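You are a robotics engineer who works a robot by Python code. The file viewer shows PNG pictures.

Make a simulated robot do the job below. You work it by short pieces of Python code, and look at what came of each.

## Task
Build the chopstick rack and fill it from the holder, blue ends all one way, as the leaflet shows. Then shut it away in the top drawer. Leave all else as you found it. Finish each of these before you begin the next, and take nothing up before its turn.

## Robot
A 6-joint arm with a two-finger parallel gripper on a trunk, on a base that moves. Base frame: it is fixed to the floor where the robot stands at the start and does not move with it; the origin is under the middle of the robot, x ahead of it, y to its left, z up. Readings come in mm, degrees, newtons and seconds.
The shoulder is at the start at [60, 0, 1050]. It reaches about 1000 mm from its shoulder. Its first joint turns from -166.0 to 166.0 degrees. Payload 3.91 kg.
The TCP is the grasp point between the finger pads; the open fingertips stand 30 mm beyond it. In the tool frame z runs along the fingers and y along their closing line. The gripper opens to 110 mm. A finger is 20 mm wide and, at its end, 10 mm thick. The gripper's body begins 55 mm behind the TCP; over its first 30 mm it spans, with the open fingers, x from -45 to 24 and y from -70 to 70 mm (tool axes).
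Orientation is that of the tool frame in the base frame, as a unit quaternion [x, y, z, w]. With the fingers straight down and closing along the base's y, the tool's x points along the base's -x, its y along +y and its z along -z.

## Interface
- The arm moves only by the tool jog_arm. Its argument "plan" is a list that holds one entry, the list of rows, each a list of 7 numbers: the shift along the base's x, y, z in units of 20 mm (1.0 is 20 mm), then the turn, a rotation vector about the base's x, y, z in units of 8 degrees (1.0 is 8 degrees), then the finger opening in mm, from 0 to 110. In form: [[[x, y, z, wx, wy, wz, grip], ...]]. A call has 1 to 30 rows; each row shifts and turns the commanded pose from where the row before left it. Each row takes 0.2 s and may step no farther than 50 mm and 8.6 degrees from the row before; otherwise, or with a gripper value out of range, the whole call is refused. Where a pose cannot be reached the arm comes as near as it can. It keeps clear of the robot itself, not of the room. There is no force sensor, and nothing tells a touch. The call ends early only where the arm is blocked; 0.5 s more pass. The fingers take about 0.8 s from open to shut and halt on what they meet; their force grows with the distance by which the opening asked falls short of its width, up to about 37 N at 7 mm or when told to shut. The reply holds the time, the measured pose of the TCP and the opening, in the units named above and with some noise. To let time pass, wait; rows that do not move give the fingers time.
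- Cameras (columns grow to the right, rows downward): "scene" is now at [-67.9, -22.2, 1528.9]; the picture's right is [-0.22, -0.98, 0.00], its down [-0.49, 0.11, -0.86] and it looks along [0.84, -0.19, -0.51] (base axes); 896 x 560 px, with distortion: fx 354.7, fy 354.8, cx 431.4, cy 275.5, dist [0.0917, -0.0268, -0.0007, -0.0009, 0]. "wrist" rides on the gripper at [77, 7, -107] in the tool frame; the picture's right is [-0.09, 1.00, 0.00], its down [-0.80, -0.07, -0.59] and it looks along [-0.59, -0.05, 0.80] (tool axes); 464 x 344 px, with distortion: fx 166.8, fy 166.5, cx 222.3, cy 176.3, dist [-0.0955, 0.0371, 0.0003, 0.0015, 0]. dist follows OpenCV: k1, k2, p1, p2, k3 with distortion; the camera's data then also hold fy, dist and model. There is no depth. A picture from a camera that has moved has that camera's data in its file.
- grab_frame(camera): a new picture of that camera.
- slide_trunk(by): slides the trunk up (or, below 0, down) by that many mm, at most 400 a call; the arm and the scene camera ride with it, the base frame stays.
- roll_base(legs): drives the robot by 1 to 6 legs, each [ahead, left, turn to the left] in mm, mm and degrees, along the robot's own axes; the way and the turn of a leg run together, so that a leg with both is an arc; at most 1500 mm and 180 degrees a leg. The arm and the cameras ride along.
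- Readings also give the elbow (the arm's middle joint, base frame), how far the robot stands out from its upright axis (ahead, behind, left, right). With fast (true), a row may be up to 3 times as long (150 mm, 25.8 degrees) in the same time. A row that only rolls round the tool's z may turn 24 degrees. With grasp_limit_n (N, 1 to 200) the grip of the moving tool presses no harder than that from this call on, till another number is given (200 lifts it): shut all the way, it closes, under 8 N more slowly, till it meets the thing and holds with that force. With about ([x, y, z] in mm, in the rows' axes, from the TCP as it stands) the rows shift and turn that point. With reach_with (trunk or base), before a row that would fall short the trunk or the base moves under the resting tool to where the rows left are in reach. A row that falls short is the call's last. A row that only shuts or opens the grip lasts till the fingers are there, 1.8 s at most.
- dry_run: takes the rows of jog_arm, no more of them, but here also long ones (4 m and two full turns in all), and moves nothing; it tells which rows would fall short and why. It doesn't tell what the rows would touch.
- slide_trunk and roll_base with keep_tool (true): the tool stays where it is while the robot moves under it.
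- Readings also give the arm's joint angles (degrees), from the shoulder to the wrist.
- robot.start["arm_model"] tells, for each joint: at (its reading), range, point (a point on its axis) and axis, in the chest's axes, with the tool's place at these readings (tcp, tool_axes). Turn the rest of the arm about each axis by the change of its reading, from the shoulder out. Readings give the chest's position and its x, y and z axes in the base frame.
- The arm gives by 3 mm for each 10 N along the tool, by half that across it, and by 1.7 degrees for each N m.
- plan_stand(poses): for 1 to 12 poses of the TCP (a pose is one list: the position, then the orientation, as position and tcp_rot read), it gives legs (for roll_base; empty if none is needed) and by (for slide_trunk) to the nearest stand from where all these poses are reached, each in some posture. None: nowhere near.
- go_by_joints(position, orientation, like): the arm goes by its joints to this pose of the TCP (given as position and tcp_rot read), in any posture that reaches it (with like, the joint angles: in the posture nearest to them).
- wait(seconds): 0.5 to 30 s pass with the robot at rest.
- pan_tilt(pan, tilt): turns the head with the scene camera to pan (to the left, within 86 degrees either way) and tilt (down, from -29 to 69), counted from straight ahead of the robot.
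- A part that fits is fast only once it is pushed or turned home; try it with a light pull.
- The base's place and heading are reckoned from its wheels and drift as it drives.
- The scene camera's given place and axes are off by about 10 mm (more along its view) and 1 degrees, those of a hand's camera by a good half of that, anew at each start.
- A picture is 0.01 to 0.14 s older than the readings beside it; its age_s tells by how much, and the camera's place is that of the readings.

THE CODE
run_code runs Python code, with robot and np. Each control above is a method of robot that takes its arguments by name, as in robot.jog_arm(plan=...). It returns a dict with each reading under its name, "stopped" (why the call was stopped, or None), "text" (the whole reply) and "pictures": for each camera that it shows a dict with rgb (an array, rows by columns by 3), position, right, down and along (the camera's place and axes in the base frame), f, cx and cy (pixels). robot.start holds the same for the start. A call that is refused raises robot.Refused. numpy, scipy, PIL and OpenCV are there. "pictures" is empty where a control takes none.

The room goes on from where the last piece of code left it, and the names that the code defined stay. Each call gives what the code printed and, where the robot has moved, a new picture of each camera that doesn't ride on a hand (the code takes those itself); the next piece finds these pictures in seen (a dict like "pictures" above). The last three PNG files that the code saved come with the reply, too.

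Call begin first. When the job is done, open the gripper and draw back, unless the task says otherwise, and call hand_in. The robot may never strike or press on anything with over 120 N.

Request:
begin()

```text
The code runs in /workdir/runs/start0.
time: 0.0
position: [508.1, 15.1, 1169.9]
tcp_rot: [0.0, 1.0, 0.0, 0.0]
grip_width: 110.2
joint angles: [-10.3, 19.1, 0.0, 78.7, 0.0, 82.2, 10.3]
elbow: [152.7, 18.3, 1475.6]
trunk travel left (down, up): [-465.0, 75.0]
robot x, y, heading: [1.9, -1.7, 0.1]
stands out: [554.0, 280.0, 280.0, 280.0]
chest position: [0.1, 0.3, 1049.7]
chest axes: [[1.0, 0.0, -0.0008], [0.0, 1.0, -0.0001], [0.0008, 0.0001, 1.0]]
head pan, tilt: [-12.5, 30.3]
at 0 s; pictures: scene
```

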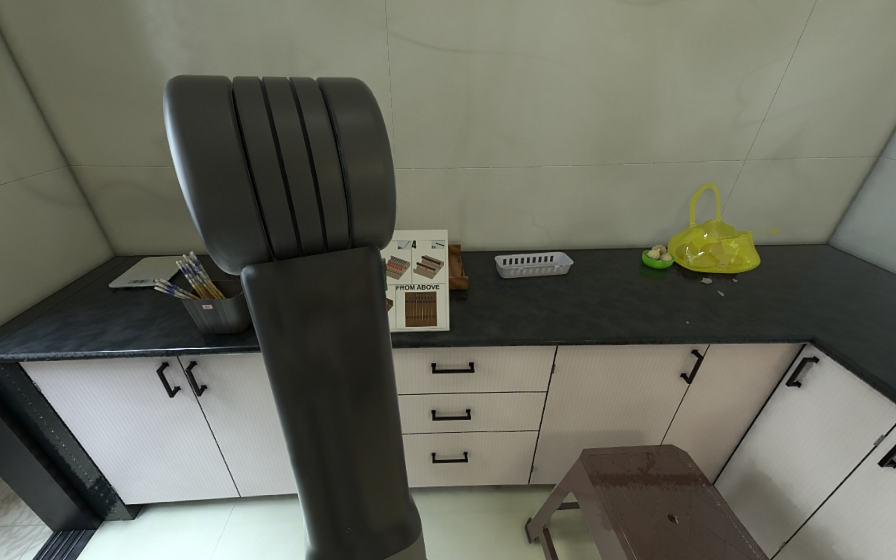

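```python
import numpy as np, cv2, json
from PIL import Image
s=robot.start
for k,v in s.items():
    if k!='pictures': print(k, v)
for c,p in s['pictures'].items():
    print(c,{k:(v if k!='rgb' else v.shape) for k,v in p.items()})
r=robot.grab_frame(camera='wrist')
print(r.keys())
p=r['pictures']['wrist']
print({k:(v if k!='rgb' else v.shape) for k,v in p.items()})
Image.fromarray(p['rgb']).resize((928,688),Image.LANCZOS).save('w.png')
print([m for m in dir(robot) if not m.startswith('_')])
```

```text
stopped None
text time: 0.0
position: [508.1, 15.1, 1169.9]
tcp_rot: [0.0, 1.0, 0.0, 0.0]
grip_width: 110.2
joint angles: [-10.3, 19.1, 0.0, 78.7, 0.0, 82.2, 10.3]
elbow: [152.7, 18.3, 1475.6]
trunk travel left (down, up): [-465.0, 75.0]
robot x, y, heading: [1.9, -1.7, 0.1]
stands out: [554.0, 280.0, 280.0, 280.0]
chest position: [0.1, 0.3, 1049.7]
chest axes: [[1.0, 0.0, -0.0008], [0.0, 1.0, -0.0001], [0.0008, 0.0001, 1.0]]
head pan, tilt: [-12.5, 30.3]
time 0.0
position [508.1, 15.1, 1169.9]
tcp_rot [0.0, 1.0, 0.0, 0.0]
grip_width 110.2
joint angles [-10.3, 19.1, 0.0, 78.7, 0.0, 82.2, 10.3]
elbow [152.7, 18.3, 1475.6]
trunk travel left (down, up) [-465.0, 75.0]
robot x, y, heading [1.9, -1.7, 0.1]
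stands out [554.0, 280.0, 280.0, 280.0]
chest position [0.1, 0.3, 1049.7]
chest axes [[1.0, 0.0, -0.0008], [0.0, 1.0, -0.0001], [0.0008, 0.0001, 1.0]]
head pan, tilt [-12.5, 30.3]
arm_model {'at': [-10.27, 19.05, 0.0, 78.7, 0.0, 82.25, 10.27], 'range': [[-164.0, 164.0], [-84.0, 118.0], [0.0, 0.0], [2.0, 152.0], [-164.0, 164.0], [-115.0, 115.0], [-172.0, 172.0]], 'point': [[59.3, -0.1, -179.8], [59.2, -0.1, 0.2], [100.5, 7.4, 122.1], [150.5, 16.4, 423.0], [256.2, 35.6, 358.0], [506.5, 14.8, 325.2], [506.6, 14.8, 255.2]], 'axis': [[0.0008, 0.0001, -1.0], [-0.1783, 0.984, 0.0], [0.0, 0.0, 0.0], [-0.1783, 0.984, 0.0], [0.9751, 0.1767, -0.1341], [-0.1783, 0.984, -0.0001], [0.0008, 0.0001, -1.0]], 'slides': [False, False, False, False, False, False, False], 'tcp': [506.7, 14.8, 120.2], 'tool_axes': [[-1.0, -0.0001, -0.0008], [-0.0001, 1.0, 0.0001], [0.0008, 0.0001, -1.0]]}
scene {'position': array([ -67.9,  -22.2, 1528.9]), 'right': array([-2.163e-01, -9.763e-01,  3.000e-04]), 'down': array([-0.4934,  0.1091, -0.8629]), 'along': array([ 0.8425, -0.1868, -0.5054]), 'f': 354.7, 'cx': 431.4, 'cy': 275.5, 'fy': 354.8, 'dist': array([ 0.0917, -0.0268, -0.0007, -0.0009,  0.    ]), 'model': 'radial', 'age_s': 0.021, 'rgb': (560, 896, 3)}
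wrist {'position': array([ 429.8,   21.7, 1275.4]), 'right': array([ 0.0886,  0.996 , -0.0015]), 'down': array([ 0.8012, -0.0704,  0.5942]), 'along': array([ 0.5918, -0.0539, -0.8043]), 'f': 166.8, 'cx': 222.3, 'cy': 176.3, 'fy': 166.5, 'dist': array([-0.0955,  0.0371,  0.0003,  0.0015,  0.    ]), 'model': 'radial', 'age_s': 0.024, 'rgb': (344, 464, 3)}
dict_keys(['stopped', 'text', 'taken', 'pictures'])
{'position': array([ 429.8,   21.7, 1275.4]), 'right': array([ 0.0886,  0.996 , -0.0015]), 'down': array([ 0.8012, -0.0704,  0.5942]), 'along': array([ 0.5918, -0.0539, -0.8043]), 'f': 166.8, 'cx': 222.3, 'cy': 176.3, 'fy': 166.5, 'dist': array([-0.0955,  0.0371,  0.0003,  0.0015,  0.    ]), 'model': 'radial', 'age_s': 0.024, 'rgb': (344, 464, 3)}
['Refused', 'start']
at 0 s; pictures: w.png
```

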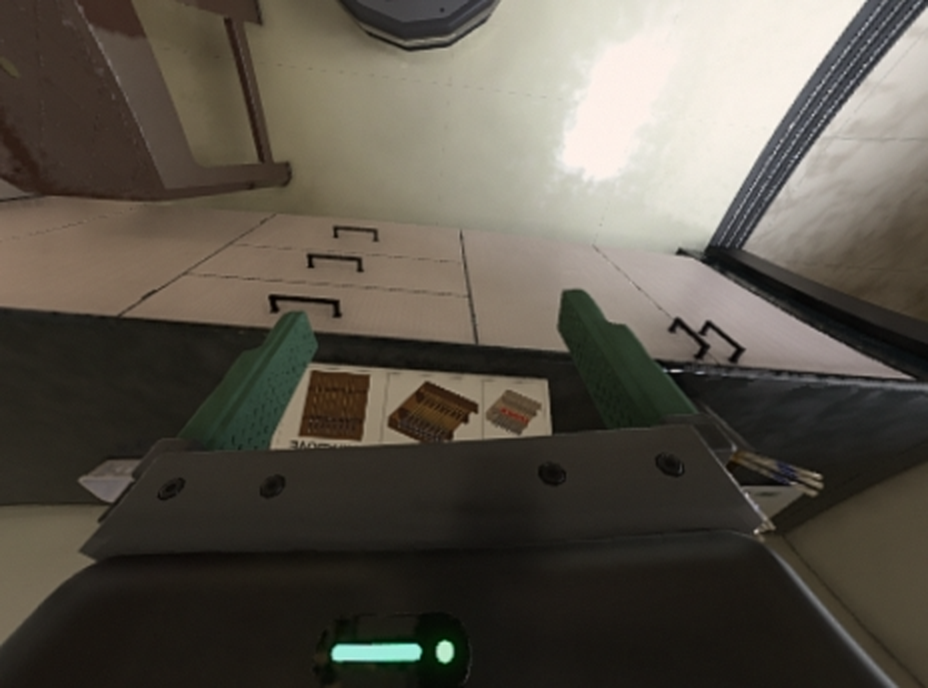

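```python
from scipy.spatial.transform import Rotation as Rot
import time
ST={'r':robot.start}
def upd(r):
    if 'position' in r: ST['r']=r
    return r
def pose():
    r=ST['r']; return np.array(r['position'],float), Rot.from_quat(r['tcp_rot'])
def brief(r=None):
    r=r or ST['r']
    print('t',r['time'],'pos',r['position'],'rot',r['tcp_rot'],'grip',r['grip_width'],'J',r['joint angles'],'base',r['robot x, y, heading'],'trunk',r['trunk travel left (down, up)'],'stopped',r.get('stopped'))
def K(p): return np.array([[p['f'],0,p['cx']],[0,p.get('fy',p['f']),p['cy']],[0,0,1.]])
def RM(p): return np.array([p['right'],p['down'],p['along']],float)
def ray(p,uv):
    uv=np.array(uv,float).reshape(-1,1,2)
    n=cv2.undistortPointsIter(uv,K(p),np.array(p['dist'],float),None,None,(cv2.TERM_CRITERIA_COUNT|cv2.TERM_CRITERIA_EPS,50,1e-9)).reshape(-1,2)
    d=np.c_[n,np.ones(len(n))]@RM(p)
    return d/np.linalg.norm(d,axis=1)[:,None]
def onz(p,uv,z):
    d=ray(p,uv); o=np.array(p['position'],float)
    return o+d*((z-o[2])/d[:,2])[:,None]
def proj(p,X):
    X=np.array(X,float).reshape(-1,3)
    c=(X-np.array(p['position']))@RM(p).T
    uv,_=cv2.projectPoints(c,np.zeros(3),np.zeros(3),K(p),np.array(p['dist'],float))
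    return uv.reshape(-1,2)
def tri(obs):
    A=np.zeros((3,3));b=np.zeros(3)
    L=[]
    for p,uv in obs:
        d=ray(p,uv)[0];o=np.array(p['position'],float);M=np.eye(3)-np.outer(d,d);A+=M;b+=M@o;L.append((M,o))
    X=np.linalg.solve(A,b)
    return X,[round(float(np.linalg.norm(M@(X-o))),1) for M,o in L]
def grab(c):
    return robot.grab_frame(camera=c)['pictures'][c]
def show(p,name,box=None,sc=2,grid=0):
    im=p['rgb'] if isinstance(p,dict) else p
    x0,y0,x1,y1=box or (0,0,im.shape[1],im.shape[0])
    a=cv2.resize(np.ascontiguousarray(im[y0:y1,x0:x1]),None,fx=sc,fy=sc,interpolation=cv2.INTER_CUBIC)
    if grid:
        for x in range((x0//grid+1)*grid,x1,grid):
            X=int((x-x0+0.5)*sc); cv2.line(a,(X,0),(X,8),(255,0,0),1); cv2.putText(a,str(x),(X-12,20),0,0.4,(255,0,0),1)
        for y in range((y0//grid+1)*grid,y1,grid):
            Y=int((y-y0+0.5)*sc); cv2.line(a,(0,Y),(8,Y),(255,0,0),1); cv2.putText(a,str(y),(10,Y+4),0,0.4,(255,0,0),1)
    Image.fromarray(a).save(name)
CMD={'p':np.array(robot.start['position'],float),'R':Rot.from_quat(robot.start['tcp_rot']),'g':110.}
def rows_to(p0,R0,p1,R1,g,step=40,astep=7.5):
    dp=np.array(p1,float)-p0; rv=np.degrees((R1*R0.inv()).as_rotvec())
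    n=max(1,int(np.ceil(max(np.linalg.norm(dp)/step,np.linalg.norm(rv)/astep))))
    return [list(dp/n/20)+list(rv/n/8)+[g] for _ in range(n)]
r=robot.jog_arm(plan=[[[-0.8,-1.6,0,0,0,0,110]]*12]); upd(r); print(r['text'])
```

```text
time: 3.5
position: [315.7, -367.0, 1172.3]
tcp_rot: [0.0, 1.0, 0.0, 0.0]
grip_width: 110.2
joint angles: [46.7, 18.9, 0.0, 78.6, -0.1, 82.5, -46.7]
elbow: [125.7, -65.1, 1472.9]
joints allow a turn about the tool's z of: [210.0, -120.0]
trunk travel left (down, up): [-465.0, 75.0]
robot x, y, heading: [1.9, -1.7, 0.1]
stands out: [414.0, 280.0, 280.0, 438.0]
chest position: [1.1, -1.0, 1050.1]
chest axes: [[1.0, 0.0, -0.0003], [0.0, 1.0, 0.0009], [0.0003, -0.0009, 1.0]]
head pan, tilt: [-12.5, 30.3]
at 4 s; pictures: scene
```

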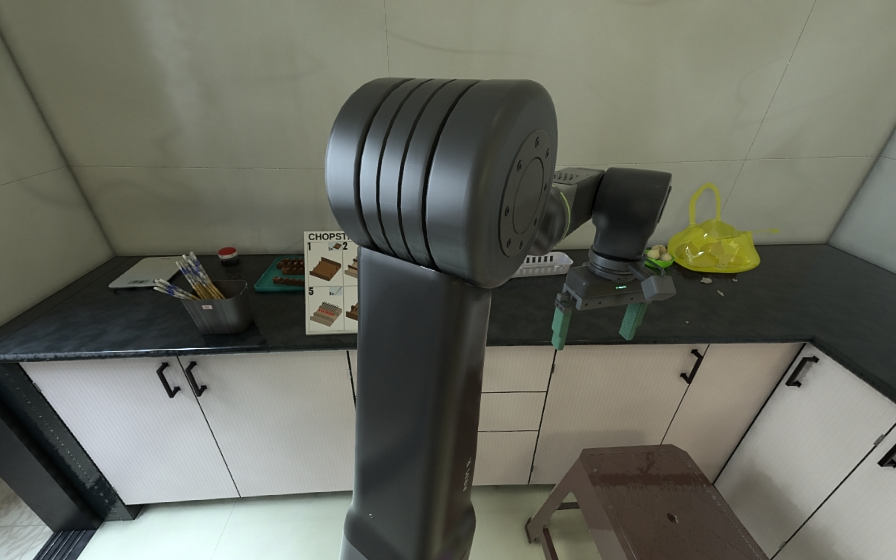

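```python
r=robot.jog_arm(plan=[[[-1.6,-1.0,0,0,0,-0.6,110]]*9]); upd(r); brief()
p=grab('scene'); show(p,'a.png',(140,200,500,360),3.5,20)
```

```text
t 6.6 pos [29.4, -546.3, 1171.0] rot [0.366, 0.93, -0.001, -0.001] grip 110.2 J [86.3, 31.8, 0.0, 60.7, -0.1, 87.3, -43.3] base [1.9, -1.7, 0.1] trunk [-465.0, 75.0] stopped None
at 7 s; pictures: scene, a.png
```

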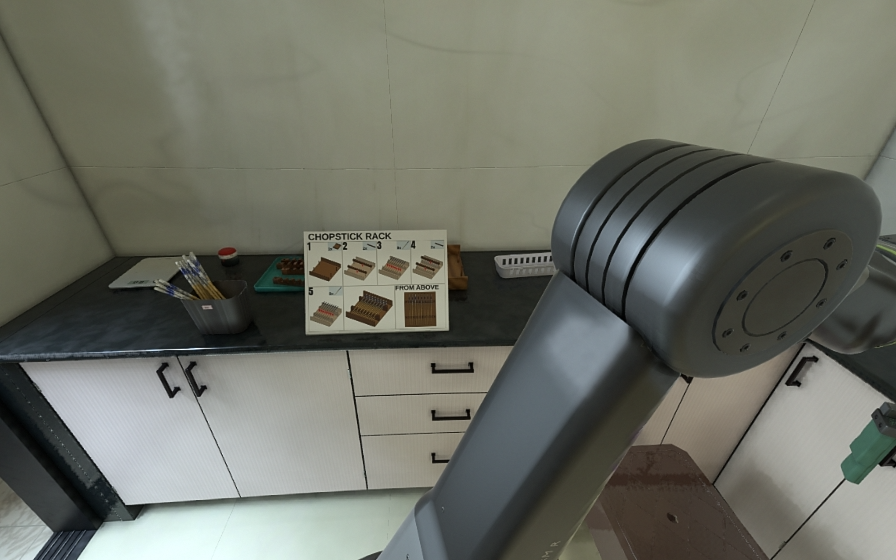

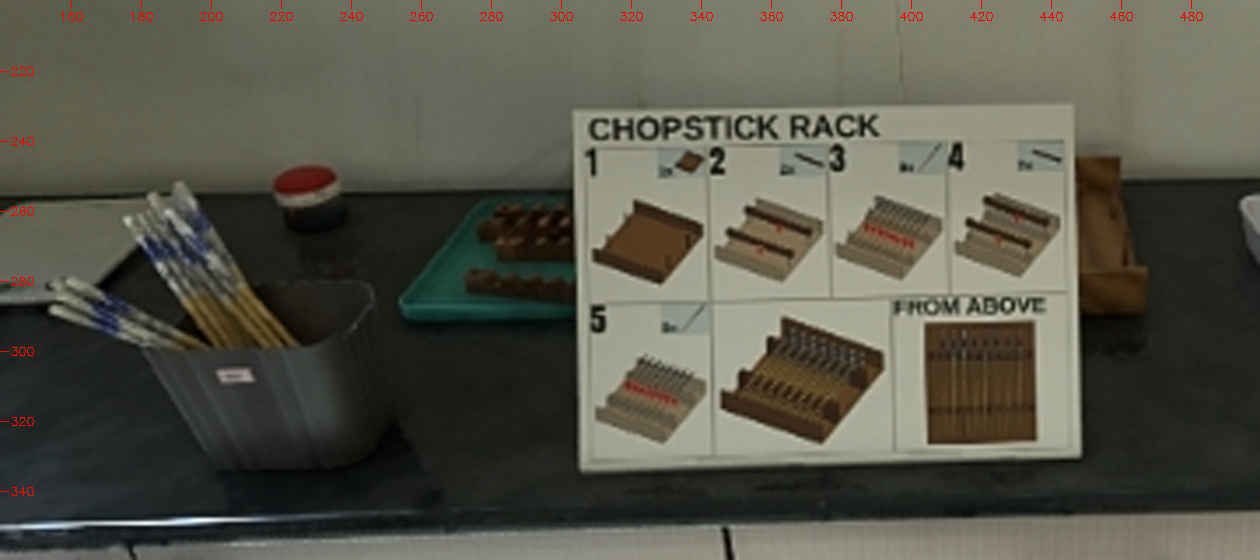

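```python
S0=grab('scene')
for z in (800,850,900):
    print(z, onz(S0,[(50,352),(300,343),(480,340),(305,334),(450,331),(230,334),(300,250),(500,250)],z).round(0).tolist())
print(onz(S0,[(130,503),(300,494),(420,488)],0).round(0))
print(onz(S0,[(130,503),(300,494),(420,488)],100).round(0))
W0=robot.start['pictures']['wrist']; S00=robot.start['pictures']['scene']
# handles: top drawer
print(tri([(S00,(432,365)),(W0,(338/2,300/2))]))
print(tri([(S00,(473,364)),(W0,(272/2,295/2))]))
print(tri([(S0,(305,334)),(W0,(549/2,379/2))]))
print(tri([(S0,(450,331)),(W0,(309/2,364/2))]))
```

```text
800 [[964.0, 855.0, 800.0], [838.0, 184.0, 800.0], [729.0, -355.0, 800.0], [879.0, 173.0, 800.0], [790.0, -275.0, 800.0], [933.0, 396.0, 800.0], [1505.0, 243.0, 800.0], [1306.0, -653.0, 800.0]]
850 [[893.0, 794.0, 850.0], [776.0, 170.0, 850.0], [674.0, -332.0, 850.0], [814.0, 159.0, 850.0], [731.0, -258.0, 850.0], [864.0, 367.0, 850.0], [1397.0, 225.0, 850.0], [1211.0, -610.0, 850.0]]
900 [[822.0, 734.0, 900.0], [714.0, 155.0, 900.0], [619.0, -310.0, 900.0], [749.0, 146.0, 900.0], [672.0, -241.0, 900.0], [795.0, 338.0, 900.0], [1289.0, 207.0, 900.0], [1117.0, -567.0, 900.0]]
[[1004.  959.    0.]
 [ 874.  318.    0.]
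 [ 783. -163.    0.]]
[[ 934.  894.  100.]
 [ 813.  295.  100.]
 [ 728. -154.  100.]]
(array([ 671.20923875, -184.05624845,  782.00975828]), [5.2, 5.2])
(array([ 656.91717806, -303.29597616,  771.62832098]), [7.3, 7.3])
(array([806.46477209, 160.00956702, 856.85009506]), [2.4, 2.4])
(array([ 795.85299233, -274.16999535,  790.09078954]), [5.4, 5.4])
at 7 s; pictures: none, as the robot has not moved
```

```python
S00=robot.start['pictures']['scene']
print(onz(S00,[(527,540),(530,520)],0).round(0), onz(S00,[(582,449),(675,445),(610,520)],450).round(0))
print(onz(W0,[(290/2,175/2),(260/2,10/2)],0).round(0))
r=robot.roll_base(legs=[[0,0,-11],[250,0,0]]); upd(r); print(r['text'])
r=robot.pan_tilt(pan=12,tilt=38); upd(r)
S1=grab('scene')
```

```text
[[ 522. -515.    0.]
 [ 580. -556.    0.]] [[ 544. -656.  450.]
 [ 501. -956.  450.]
 [ 348. -610.  450.]]
[[ 545. -538.    0.]
 [ 133. -475.    0.]]
time: 9.3
position: [164.8, -593.5, 1169.9]
tcp_rot: [0.459, 0.888, -0.002, 0.0]
grip_width: 110.2
joint angles: [86.3, 31.9, 0.0, 60.7, -0.1, 87.2, -43.3]
elbow: [279.8, -246.3, 1444.0]
trunk travel left (down, up): [-465.0, 75.0]
robot x, y, heading: [248.9, -53.7, -11.3]
stands out: [280.0, 280.0, 280.0, 607.0]
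chest position: [245.1, -51.3, 1050.0]
chest axes: [[0.9798, -0.2, 0.001], [0.2, 0.9798, 0.0018], [-0.0013, -0.0015, 1.0]]
head pan, tilt: [-12.5, 30.3]
at 11 s; pictures: scene
```

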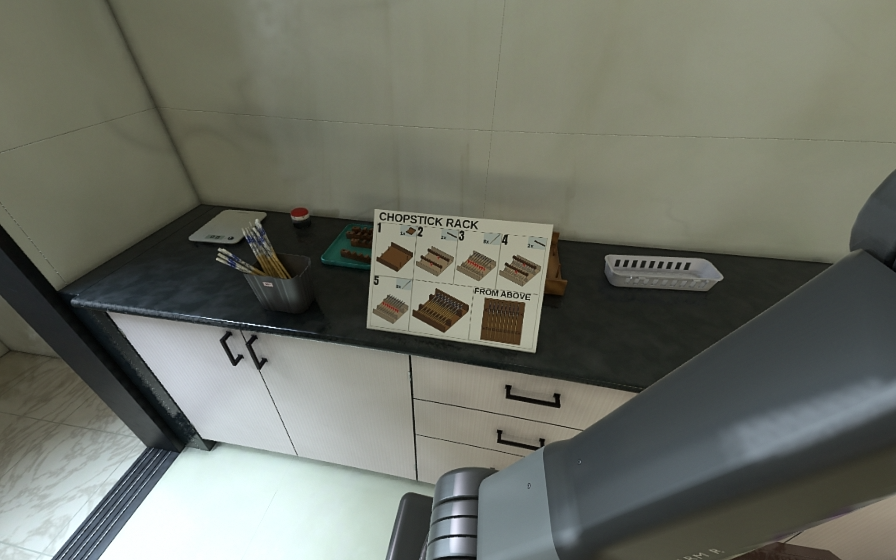

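```python
r=robot.roll_base(legs=[[100,0,0]]); upd(r)
r=robot.slide_trunk(by=-250); upd(r)
r=robot.pan_tilt(pan=8,tilt=28); upd(r); brief()
S2=grab('scene')
ims=[grab('scene')['rgb'].astype(float) for _ in range(4)]
av=np.mean(ims,0).astype(np.uint8)
show(av,'a.png',(280,150,620,400),4)
```

```text
t 16.8 pos [265.8, -613.0, 920.2] rot [0.457, 0.889, -0.001, 0.0] grip 110.2 J [86.3, 31.9, 0.0, 60.8, -0.1, 87.1, -43.3] base [348.4, -73.4, -11.7] trunk [-215.0, 325.0] stopped None
at 17 s; pictures: scene, a.png
```

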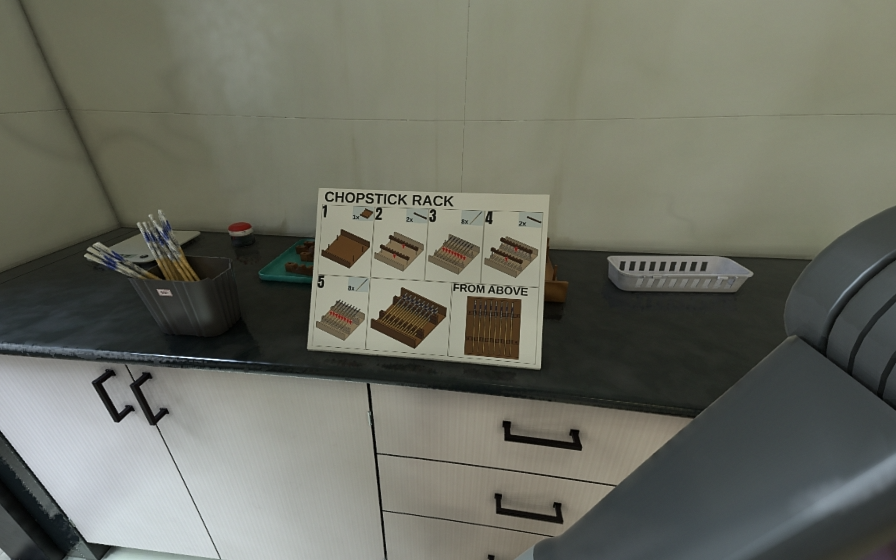

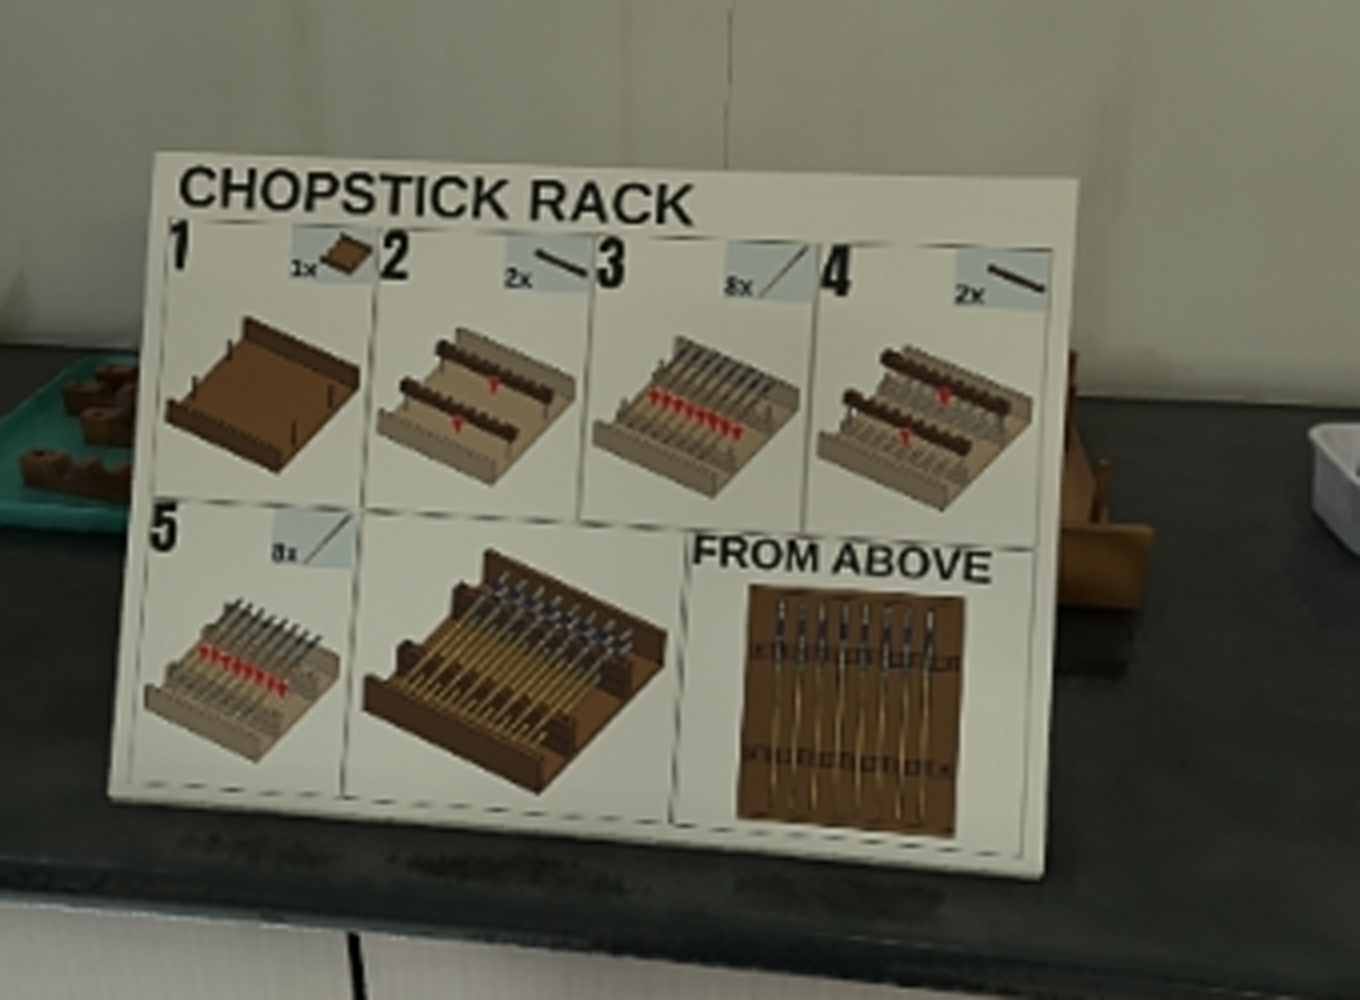

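```python
r=robot.slide_trunk(by=320); upd(r)
r=robot.pan_tilt(pan=10,tilt=45); upd(r); brief()
S3=grab('scene')
show(S3,'a.png',(160,140,620,380),3,20)
```

```text
t 22.5 pos [266.0, -613.4, 1239.1] rot [0.457, 0.889, -0.002, 0.0] grip 110.2 J [86.3, 31.9, 0.0, 60.3, -0.1, 87.6, -43.3] base [348.4, -73.4, -11.7] trunk [-535.0, 5.0] stopped None
at 22 s; pictures: scene, a.png
```

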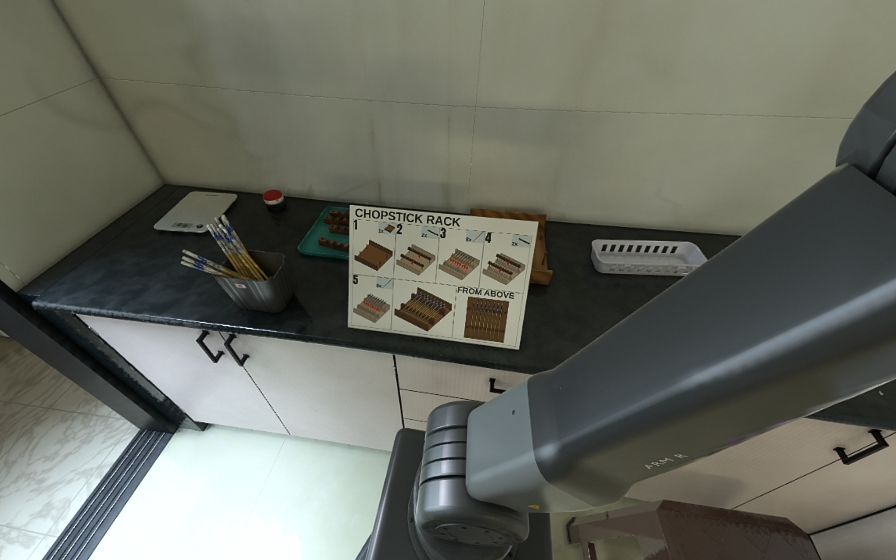

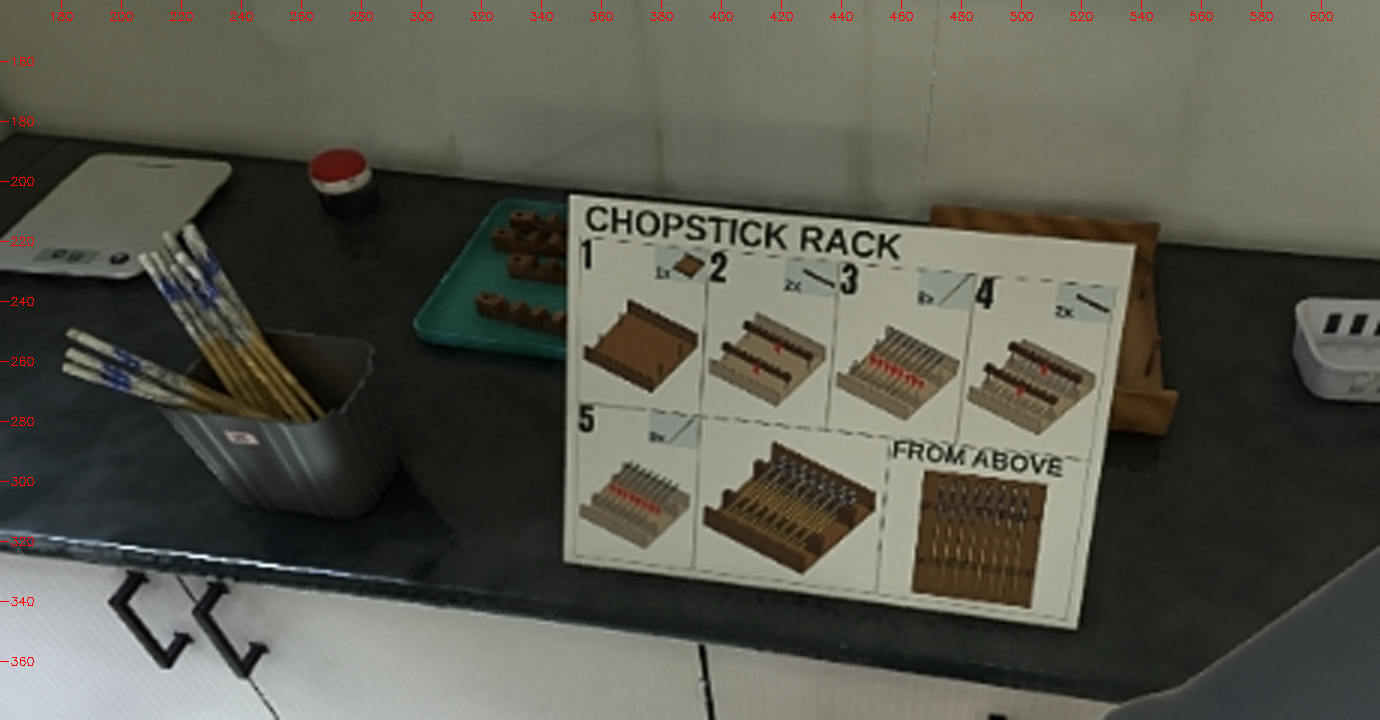

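```python
def z3(x,y): return (160+x/3-0.33,140+y/3-0.33)
def z2(x,y): return (280+x/4-0.375,150+y/4-0.375)
pts={'TL':(z3(569,195),z2(156,153)),'TR':(z3(1135,244),z2(1079,179)),'BL':(z3(564,561),z2(109,797)),'BR':(z3(1078,628),z2(1043,876)),
'rackFRtop':(z3(1177,392),z2(1153,527)),'rackFRbot':(z3(1166,434),z2(1143,608)),'barL':(z3(490,297),z2(42,453)),'chopTop':(z3(189,224),(160,210)),'chopL':(z3(64,367),(85,256))}
TH=np.radians(-11.3)
def toC(X):
    X=np.array(X,float); c,s=np.cos(TH),np.sin(TH)
    return X@np.array([[c,-s,0],[s,c,0],[0,0,1]])
for k,(a,b) in pts.items():
    X,e=tri([(S3,a),(S2,b)]); print(k,X.round(0),toC(X).round(0),e)
print(toC(onz(S3,[(100,308),(300,342),(520,371),(600,225),(250,193)],850)).round(0))
print(toC(onz(S2,[(100,355),(300,373),(520,399),(600,253),(270,236)],850)).round(0))
```

```text
TL [ 961.  126. 1112.] [ 918.  312. 1112.] [0.4, 0.4]
TR [ 885. -285. 1114.] [ 924. -106. 1114.] [0.2, 0.2]
BL [813. 152. 856.] [767. 309. 856.] [0.1, 0.1]
BR [ 739. -259.  852.] [ 776. -109.  852.] [0.7, 0.7]
rackFRtop [ 949. -382.  903.] [1006. -189.  903.] [0.2, 0.2]
rackFRbot [ 944. -383.  854.] [1000. -190.  854.] [0.6, 0.6]
barL [1132.  268.  878.] [1057.  484.  878.] [0.6, 0.6]
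chopTop [1003.  437. 1059.] [ 898.  625. 1059.] [0.2, 0.2]
chopL [ 880.  494. 1020.] [ 766.  657. 1020.] [0.0, 0.0]
[[ 731.  934.  850.]
 [ 710.  407.  850.]
 [ 719. -112.  850.]
 [1308. -369.  850.]
 [1292.  856.  850.]]
[[ 717.  660.  850.]
 [ 713.  296.  850.]
 [ 705.  -69.  850.]
 [1292. -339.  850.]
 [1287.  674.  850.]]
at 22 s; pictures: none, as the robot has not moved
```

```python
RC=Rot.from_rotvec([0,0,TH])   # C -> base
def toB(X): return RC.apply(np.array(X,float))
def toC(X): return RC.inv().apply(np.array(X,float))
R0=Rot.from_quat([0,1,0,0])
def Rz(a): return Rot.from_euler('z',a,degrees=True)
def Ry(a): return Rot.from_euler('y',a,degrees=True)
def Rx(a): return Rot.from_euler('x',a,degrees=True)
def down(yaw=0,tilt=0): # in C; tilt>0: fingers point forward (away from camera side)
    return Rz(yaw)*Ry(-tilt)*R0
def poseC():
    p,R=pose(); return toC(p), RC.inv()*R
def camC(p):
    q=dict(p)
    for k in('position','right','down','along'): q[k]=toC(p[k])
    return q
G={'g':110.}
def mkrows(way,g=None,step=40,astep=7.5):
    p0,Rr=pose(); rows=[]
    g=G['g'] if g is None else g
    for p1,R1 in way:
        p1=toB(p1); R1=RC*R1
        rows+=rows_to(p0,Rr,p1,R1,g,step,astep); p0,Rr=p1,R1
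    return [[float(x) for x in r] for r in rows]
def run(rows,**kw):
    for i in range(0,len(rows),30):
        r=upd(robot.jog_arm(plan=[rows[i:i+30]],**kw))
        if r['stopped']:
            print('STOPPED',r['stopped']); return r
    return r
def path(way,g=None,step=40,astep=7.5,**kw):
    if g is not None: G['g']=float(g)
    r=run(mkrows(way,g,step,astep),**kw)
    p,R=poseC(); e=p-np.array(way[-1][0]); ea=np.degrees((R*way[-1][1].inv()).magnitude())
    if np.linalg.norm(e)>4 or ea>1.5: print('ERR',e.round(1),round(ea,1)); 
    return r
def mv(p,R=None,**kw):
    if R is None: R=poseC()[1]
    return path([(np.array(p,float),R)],**kw)
def dry(way):
    r=robot.dry_run(plan=[mkrows(way,step=4000,astep=170)]); return r['text']
def st():
    p,R=poseC(); r=ST['r']
    print('t',r['time'],'C',p.round(1),'z',R.as_matrix()[:,2].round(3),'y',R.as_matrix()[:,1].round(3),'grip',r['grip_width'],'J',r['joint angles'],'elb',toC(r['elbow']).round(0))
def wgrab(n=1):
    p=grab('wrist')
    if n>1:
        p=dict(p); p['rgb']=np.mean([p['rgb'].astype(float)]+[grab('wrist')['rgb'].astype(float) for _ in range(n-1)],0).round().astype(np.uint8)
    q=camC(p); q['tcp']=poseC(); return q
def sgrab(): return camC(grab('scene'))
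print(dry([((750,60,1300),down(0,0)),((1050,60,1230),down(0,0))]))
mv((750,60,1300),down(0,0)); st()
mv((1020,60,1230),down(0,0)); st()
W1=wgrab(3); show(W1,'a.png',None,2.5,20)
```

```text
every row is in reach
t 27.2 C [ 748.6   60.7 1299.5] z [-0.004 -0.002 -1.   ] y [ 0.001  1.    -0.002] grip 110.2 J [-21.7, 3.2, 0.0, 85.9, 0.0, 91.1, 21.6] elb [ 388.  -11. 1550.]
t 29.4 C [1018.5   59.6 1230.6] z [ 0.002  0.002 -1.   ] y [0.001 1.    0.002] grip 110.2 J [-12.2, 40.5, 0.0, 47.8, 0.0, 91.5, 12.0] elb [ 649.   49. 1477.]
at 29 s; pictures: scene, a.png
```

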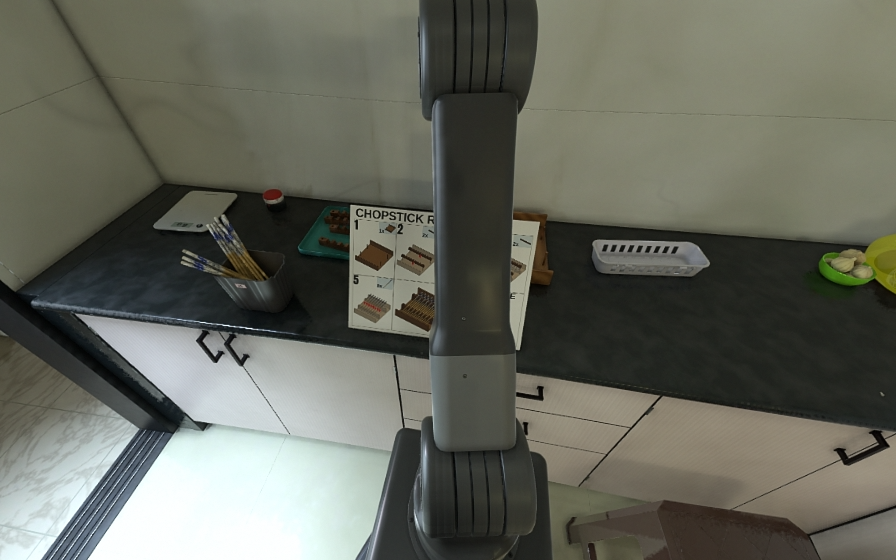

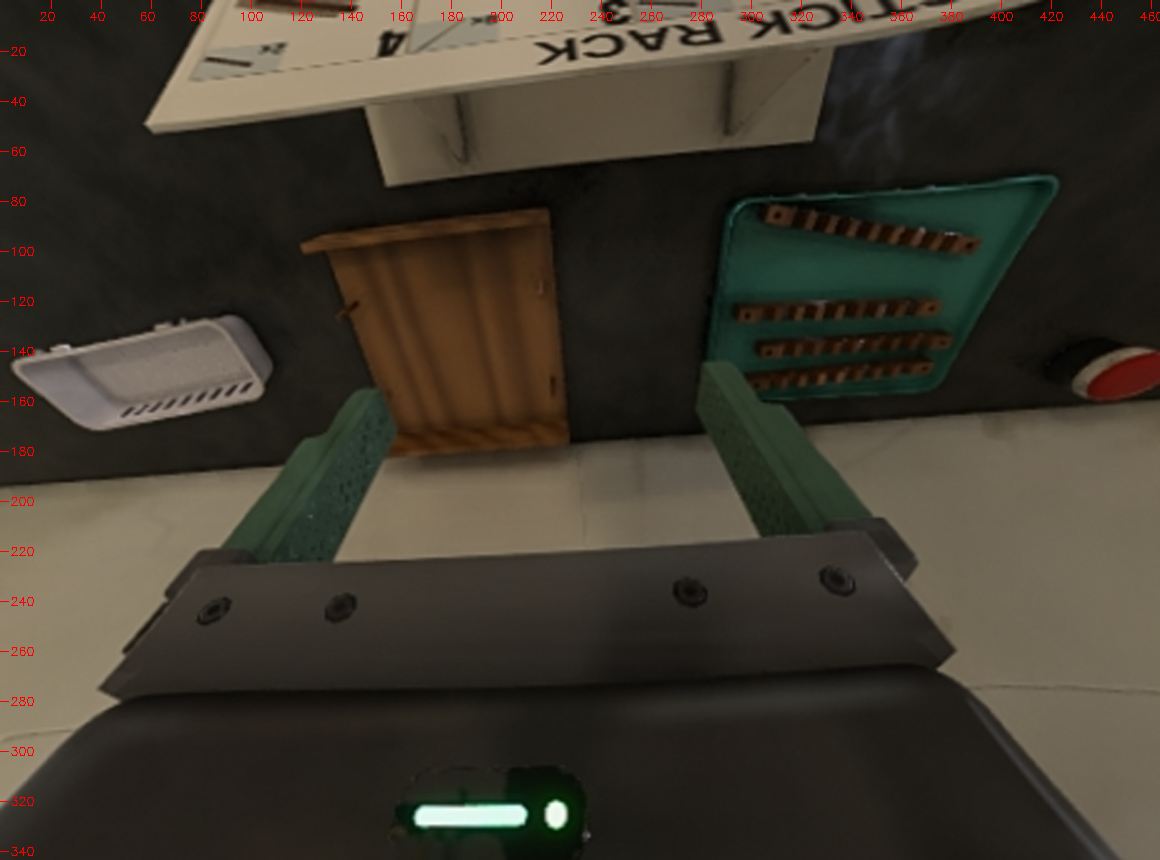

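```python
def zz(x,y,sc=2.5,o=(0,0)): return (o[0]+(x+0.5)/sc-0.5,o[1]+(y+0.5)/sc-0.5)
print('rack',onz(W1,[zz(303,246),zz(548,210),zz(569,442),zz(392,456)],903).round(0))
print('wall',onz(W1,[zz(100,478),zz(600,442),zz(1000,412)],853).round(0))
print('bars',onz(W1,[zz(776,214),zz(970,244),zz(747,313),zz(932,307),zz(768,350),zz(943,341),zz(758,383),zz(926,367)],878).round(0))
print('stand',onz(W1,[zz(388,186),zz(814,140)],856).round(0))
print('basket',onz(W1,[zz(232,315),zz(262,392),zz(15,367),zz(100,430)],900).round(0))
print('leaf',onz(W1,[zz(148,127)],1113).round(0))
print(toC([*ST['r']['robot x, y, heading'][:2],0]))
mv((950,60,1250),down(0,0))
r=upd(robot.roll_base(legs=[[50,70,0]])); print(r['text']); print(toC([*ST['r']['robot x, y, heading'][:2],0])); st()
mv((1080,-70,1180),down(0,-10)); st()
W2=wgrab(3); show(W2,'a.png',None,2.5,20)
```

```text
rack [[ 996. -190.  903.]
 [ 990.   56.  903.]
 [1263.   57.  903.]
 [1265. -183.  903.]]
wall [[1305. -723.  853.]
 [1304.  100.  853.]
 [1301.  686.  853.]]
bars [[1013.  284.  878.]
 [1057.  499.  878.]
 [1116.  271.  878.]
 [1123.  490.  878.]
 [1164.  305.  878.]
 [1168.  523.  878.]
 [1210.  302.  878.]
 [1203.  518.  878.]]
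stand [[ 957. -105.  856.]
 [ 953.  318.  856.]]
basket [[1056. -305.  900.]
 [1153. -320.  900.]
 [1093. -600.  900.]
 [1188. -578.  900.]]
leaf [[ 915. -113. 1113.]]
[355.93053256  -3.7290739    0.        ]
time: 32.5
position: [1008.5, -67.9, 1251.0]
tcp_rot: [0.099, 0.995, 0.0, 0.001]
grip_width: 110.2
joint angles: [-13.7, 30.8, 0.0, 60.2, 0.0, 88.9, 13.5]
elbow: [647.6, -17.1, 1511.8]
trunk travel left (down, up): [-532.0, 8.0]
robot x, y, heading: [410.7, -13.8, -11.4]
stands out: [644.0, 280.0, 280.0, 280.0]
chest position: [410.9, -11.9, 1116.8]
chest axes: [[0.9798, -0.1999, -0.0015], [0.1999, 0.9798, -0.0005], [0.0015, 0.0002, 1.0]]
head pan, tilt: [10.0, 45.0]
[405.44249706  66.94259915   0.        ]
t 32.5 C [1002.3  131.  1251. ] z [ 0.002  0.    -1.   ] y [0.001 1.    0.   ] grip 110.2 J [-13.7, 30.8, 0.0, 60.2, 0.0, 88.9, 13.5] elb [ 638.  110. 1512.]
ERR [ 3.3  2.  -1.2] 0.3
t 34.7 C [1083.3  -68.  1178.8] z [-0.176  0.002 -0.984] y [-0.002  1.     0.003] grip 110.2 J [6.0, 50.9, 0.0, 38.5, -1.0, 100.5, -6.4] elb [ 762.   36. 1424.]
at 35 s; pictures: scene, a.png
```

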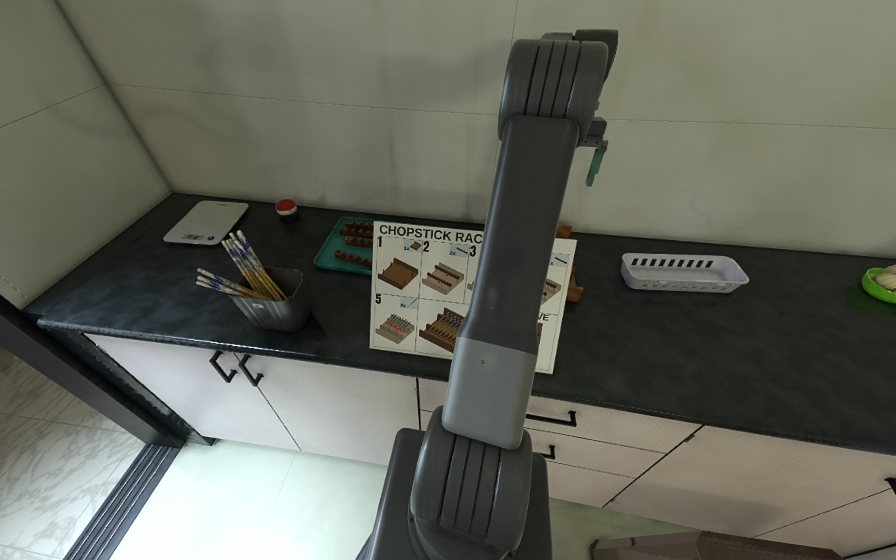

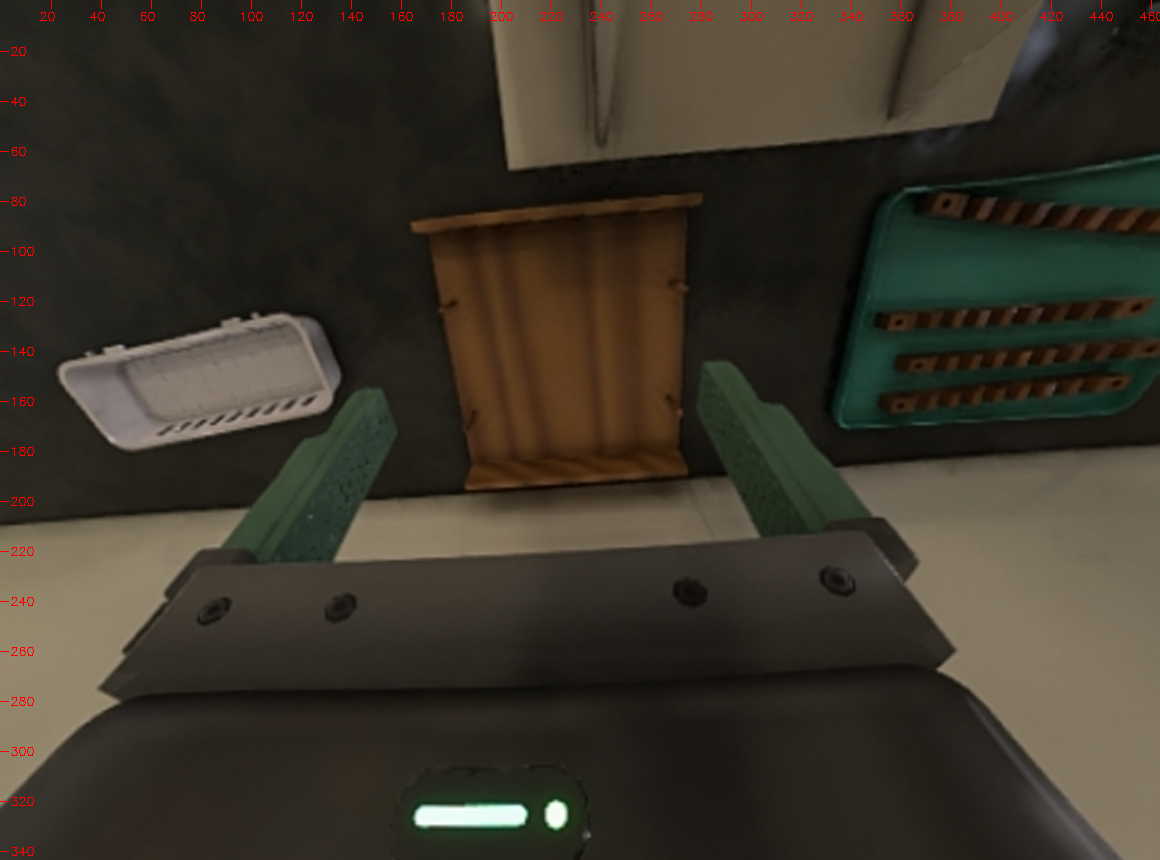

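```python
mv((1130,-70,1030),down(0,0)); st()
P=[];Cc=[];A=[]
for i in range(6):
    r=upd(robot.wait(seconds=0.5)); P.append(r['position']+r['tcp_rot']); g=robot.grab_frame(camera='wrist'); p=g['pictures']['wrist']; Cc.append(list(p['position'])+list(p['along']))
print(np.array(P)); print(np.array(Cc)); print(g['text'],g['taken'])
W3=wgrab(3); show(W3,'a.png',None,2.5,20)
```

```text
ERR [-3.1 -2.9 -1.9] 0.2
t 36.0 C [1126.9  -72.9 1028.1] z [ 0.002 -0.002 -1.   ] y [-0.001  1.    -0.002] grip 110.2 J [6.2, 58.5, 0.0, 48.0, 0.0, 73.3, -6.5] elb [ 804.   29. 1386.]
[[ 1.0908e+03 -2.9230e+02  1.0283e+03  9.8000e-02  9.9500e-01 -2.0000e-03
   2.0000e-03]
 [ 1.0907e+03 -2.9230e+02  1.0284e+03  9.8000e-02  9.9500e-01 -1.0000e-03
   2.0000e-03]
 [ 1.0907e+03 -2.9230e+02  1.0284e+03  9.8000e-02  9.9500e-01 -1.0000e-03
   2.0000e-03]
 [ 1.0907e+03 -2.9230e+02  1.0284e+03  9.8000e-02  9.9500e-01 -1.0000e-03
   1.0000e-03]
 [ 1.0907e+03 -2.9230e+02  1.0284e+03  9.8000e-02  9.9500e-01 -2.0000e-03
   1.0000e-03]
 [ 1.0907e+03 -2.9230e+02  1.0284e+03  9.8000e-02  9.9500e-01 -1.0000e-03
   1.0000e-03]]
[[ 1.0162e+03 -2.6870e+02  1.1346e+03  5.7300e-01 -1.6670e-01 -8.0250e-01]
 [ 1.0162e+03 -2.6870e+02  1.1347e+03  5.7290e-01 -1.6670e-01 -8.0250e-01]
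 [ 1.0162e+03 -2.6870e+02  1.1347e+03  5.7290e-01 -1.6670e-01 -8.0250e-01]
 [ 1.0162e+03 -2.6870e+02  1.1347e+03  5.7290e-01 -1.6670e-01 -8.0250e-01]
 [ 1.0162e+03 -2.6870e+02  1.1347e+03  5.7290e-01 -1.6670e-01 -8.0250e-01]
 [ 1.0162e+03 -2.6870e+02  1.1347e+03  5.7290e-01 -1.6670e-01 -8.0250e-01]]
taken
at 39 s; pictures: scene, a.png
```

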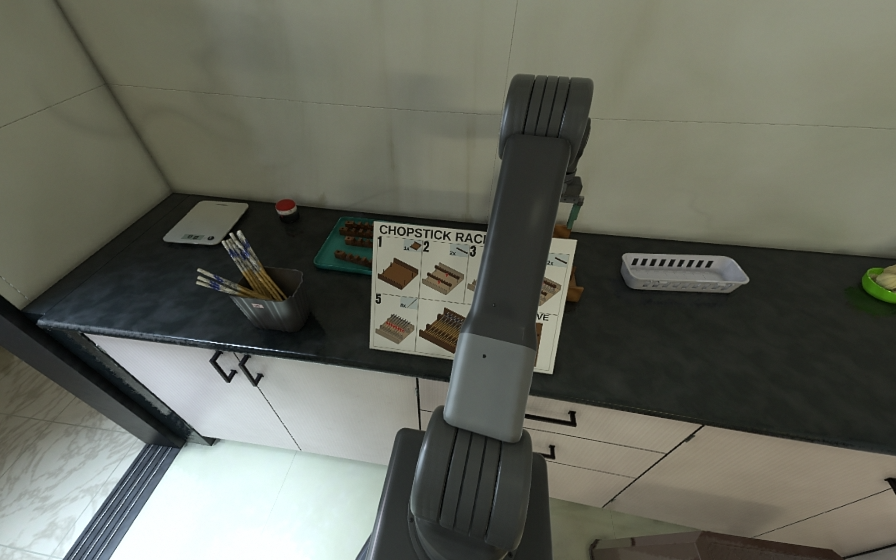

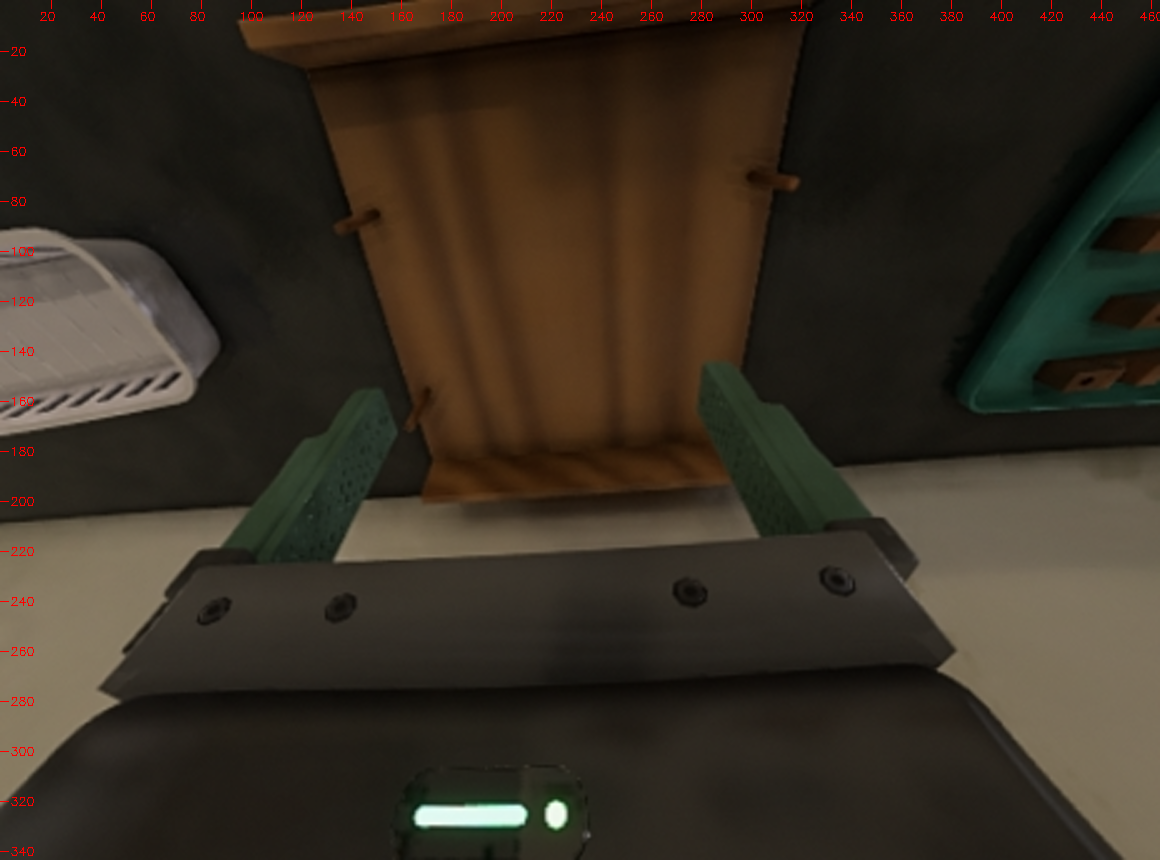

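```python
np.set_printoptions(suppress=True,linewidth=160)
print('pegs base',onz(W3,[zz(375,215),zz(752,177),zz(428,392)],861).round(0))
print(tri([(W3,zz(338,229)),(W2,zz(441,308))]),tri([(W3,zz(794,183)),(W2,zz(686,288))]),tri([(W3,zz(408,428)),(W2,zz(466,429))]))
path([((1100,-60,1230),down(0,0)),((950,300,1250),down(0,0)),((830,560,1220),down(0,0))]); st()
W4=wgrab(3); show(W4,'a.png',None,2.5,20)
robot.pan_tilt(pan=45,tilt=48); S4=sgrab(); show(S4,'b.png',(330,150,570,360),4,20)
```

```text
pegs base [[1073. -176.  861.]
 [1073.   46.  861.]
 [1197. -175.  861.]]
(array([1071.87153164, -174.03542473,  915.59089794]), [0.6, 0.6]) (array([1071.93604346,   43.84027455,  916.28014304]), [0.3, 0.3]) (array([1190.34789471, -171.55260069,  918.75901871]), [0.2, 0.2])
t 44.9 C [ 828.8  559.2 1220.6] z [ 0.004 -0.004 -1.   ] y [-0.001  1.    -0.004] grip 110.2 J [-59.7, 41.3, 0.0, 48.2, -0.2, 90.4, 59.4] elb [ 588.  279. 1474.]
at 46 s; pictures: scene, a.png, b.png
```

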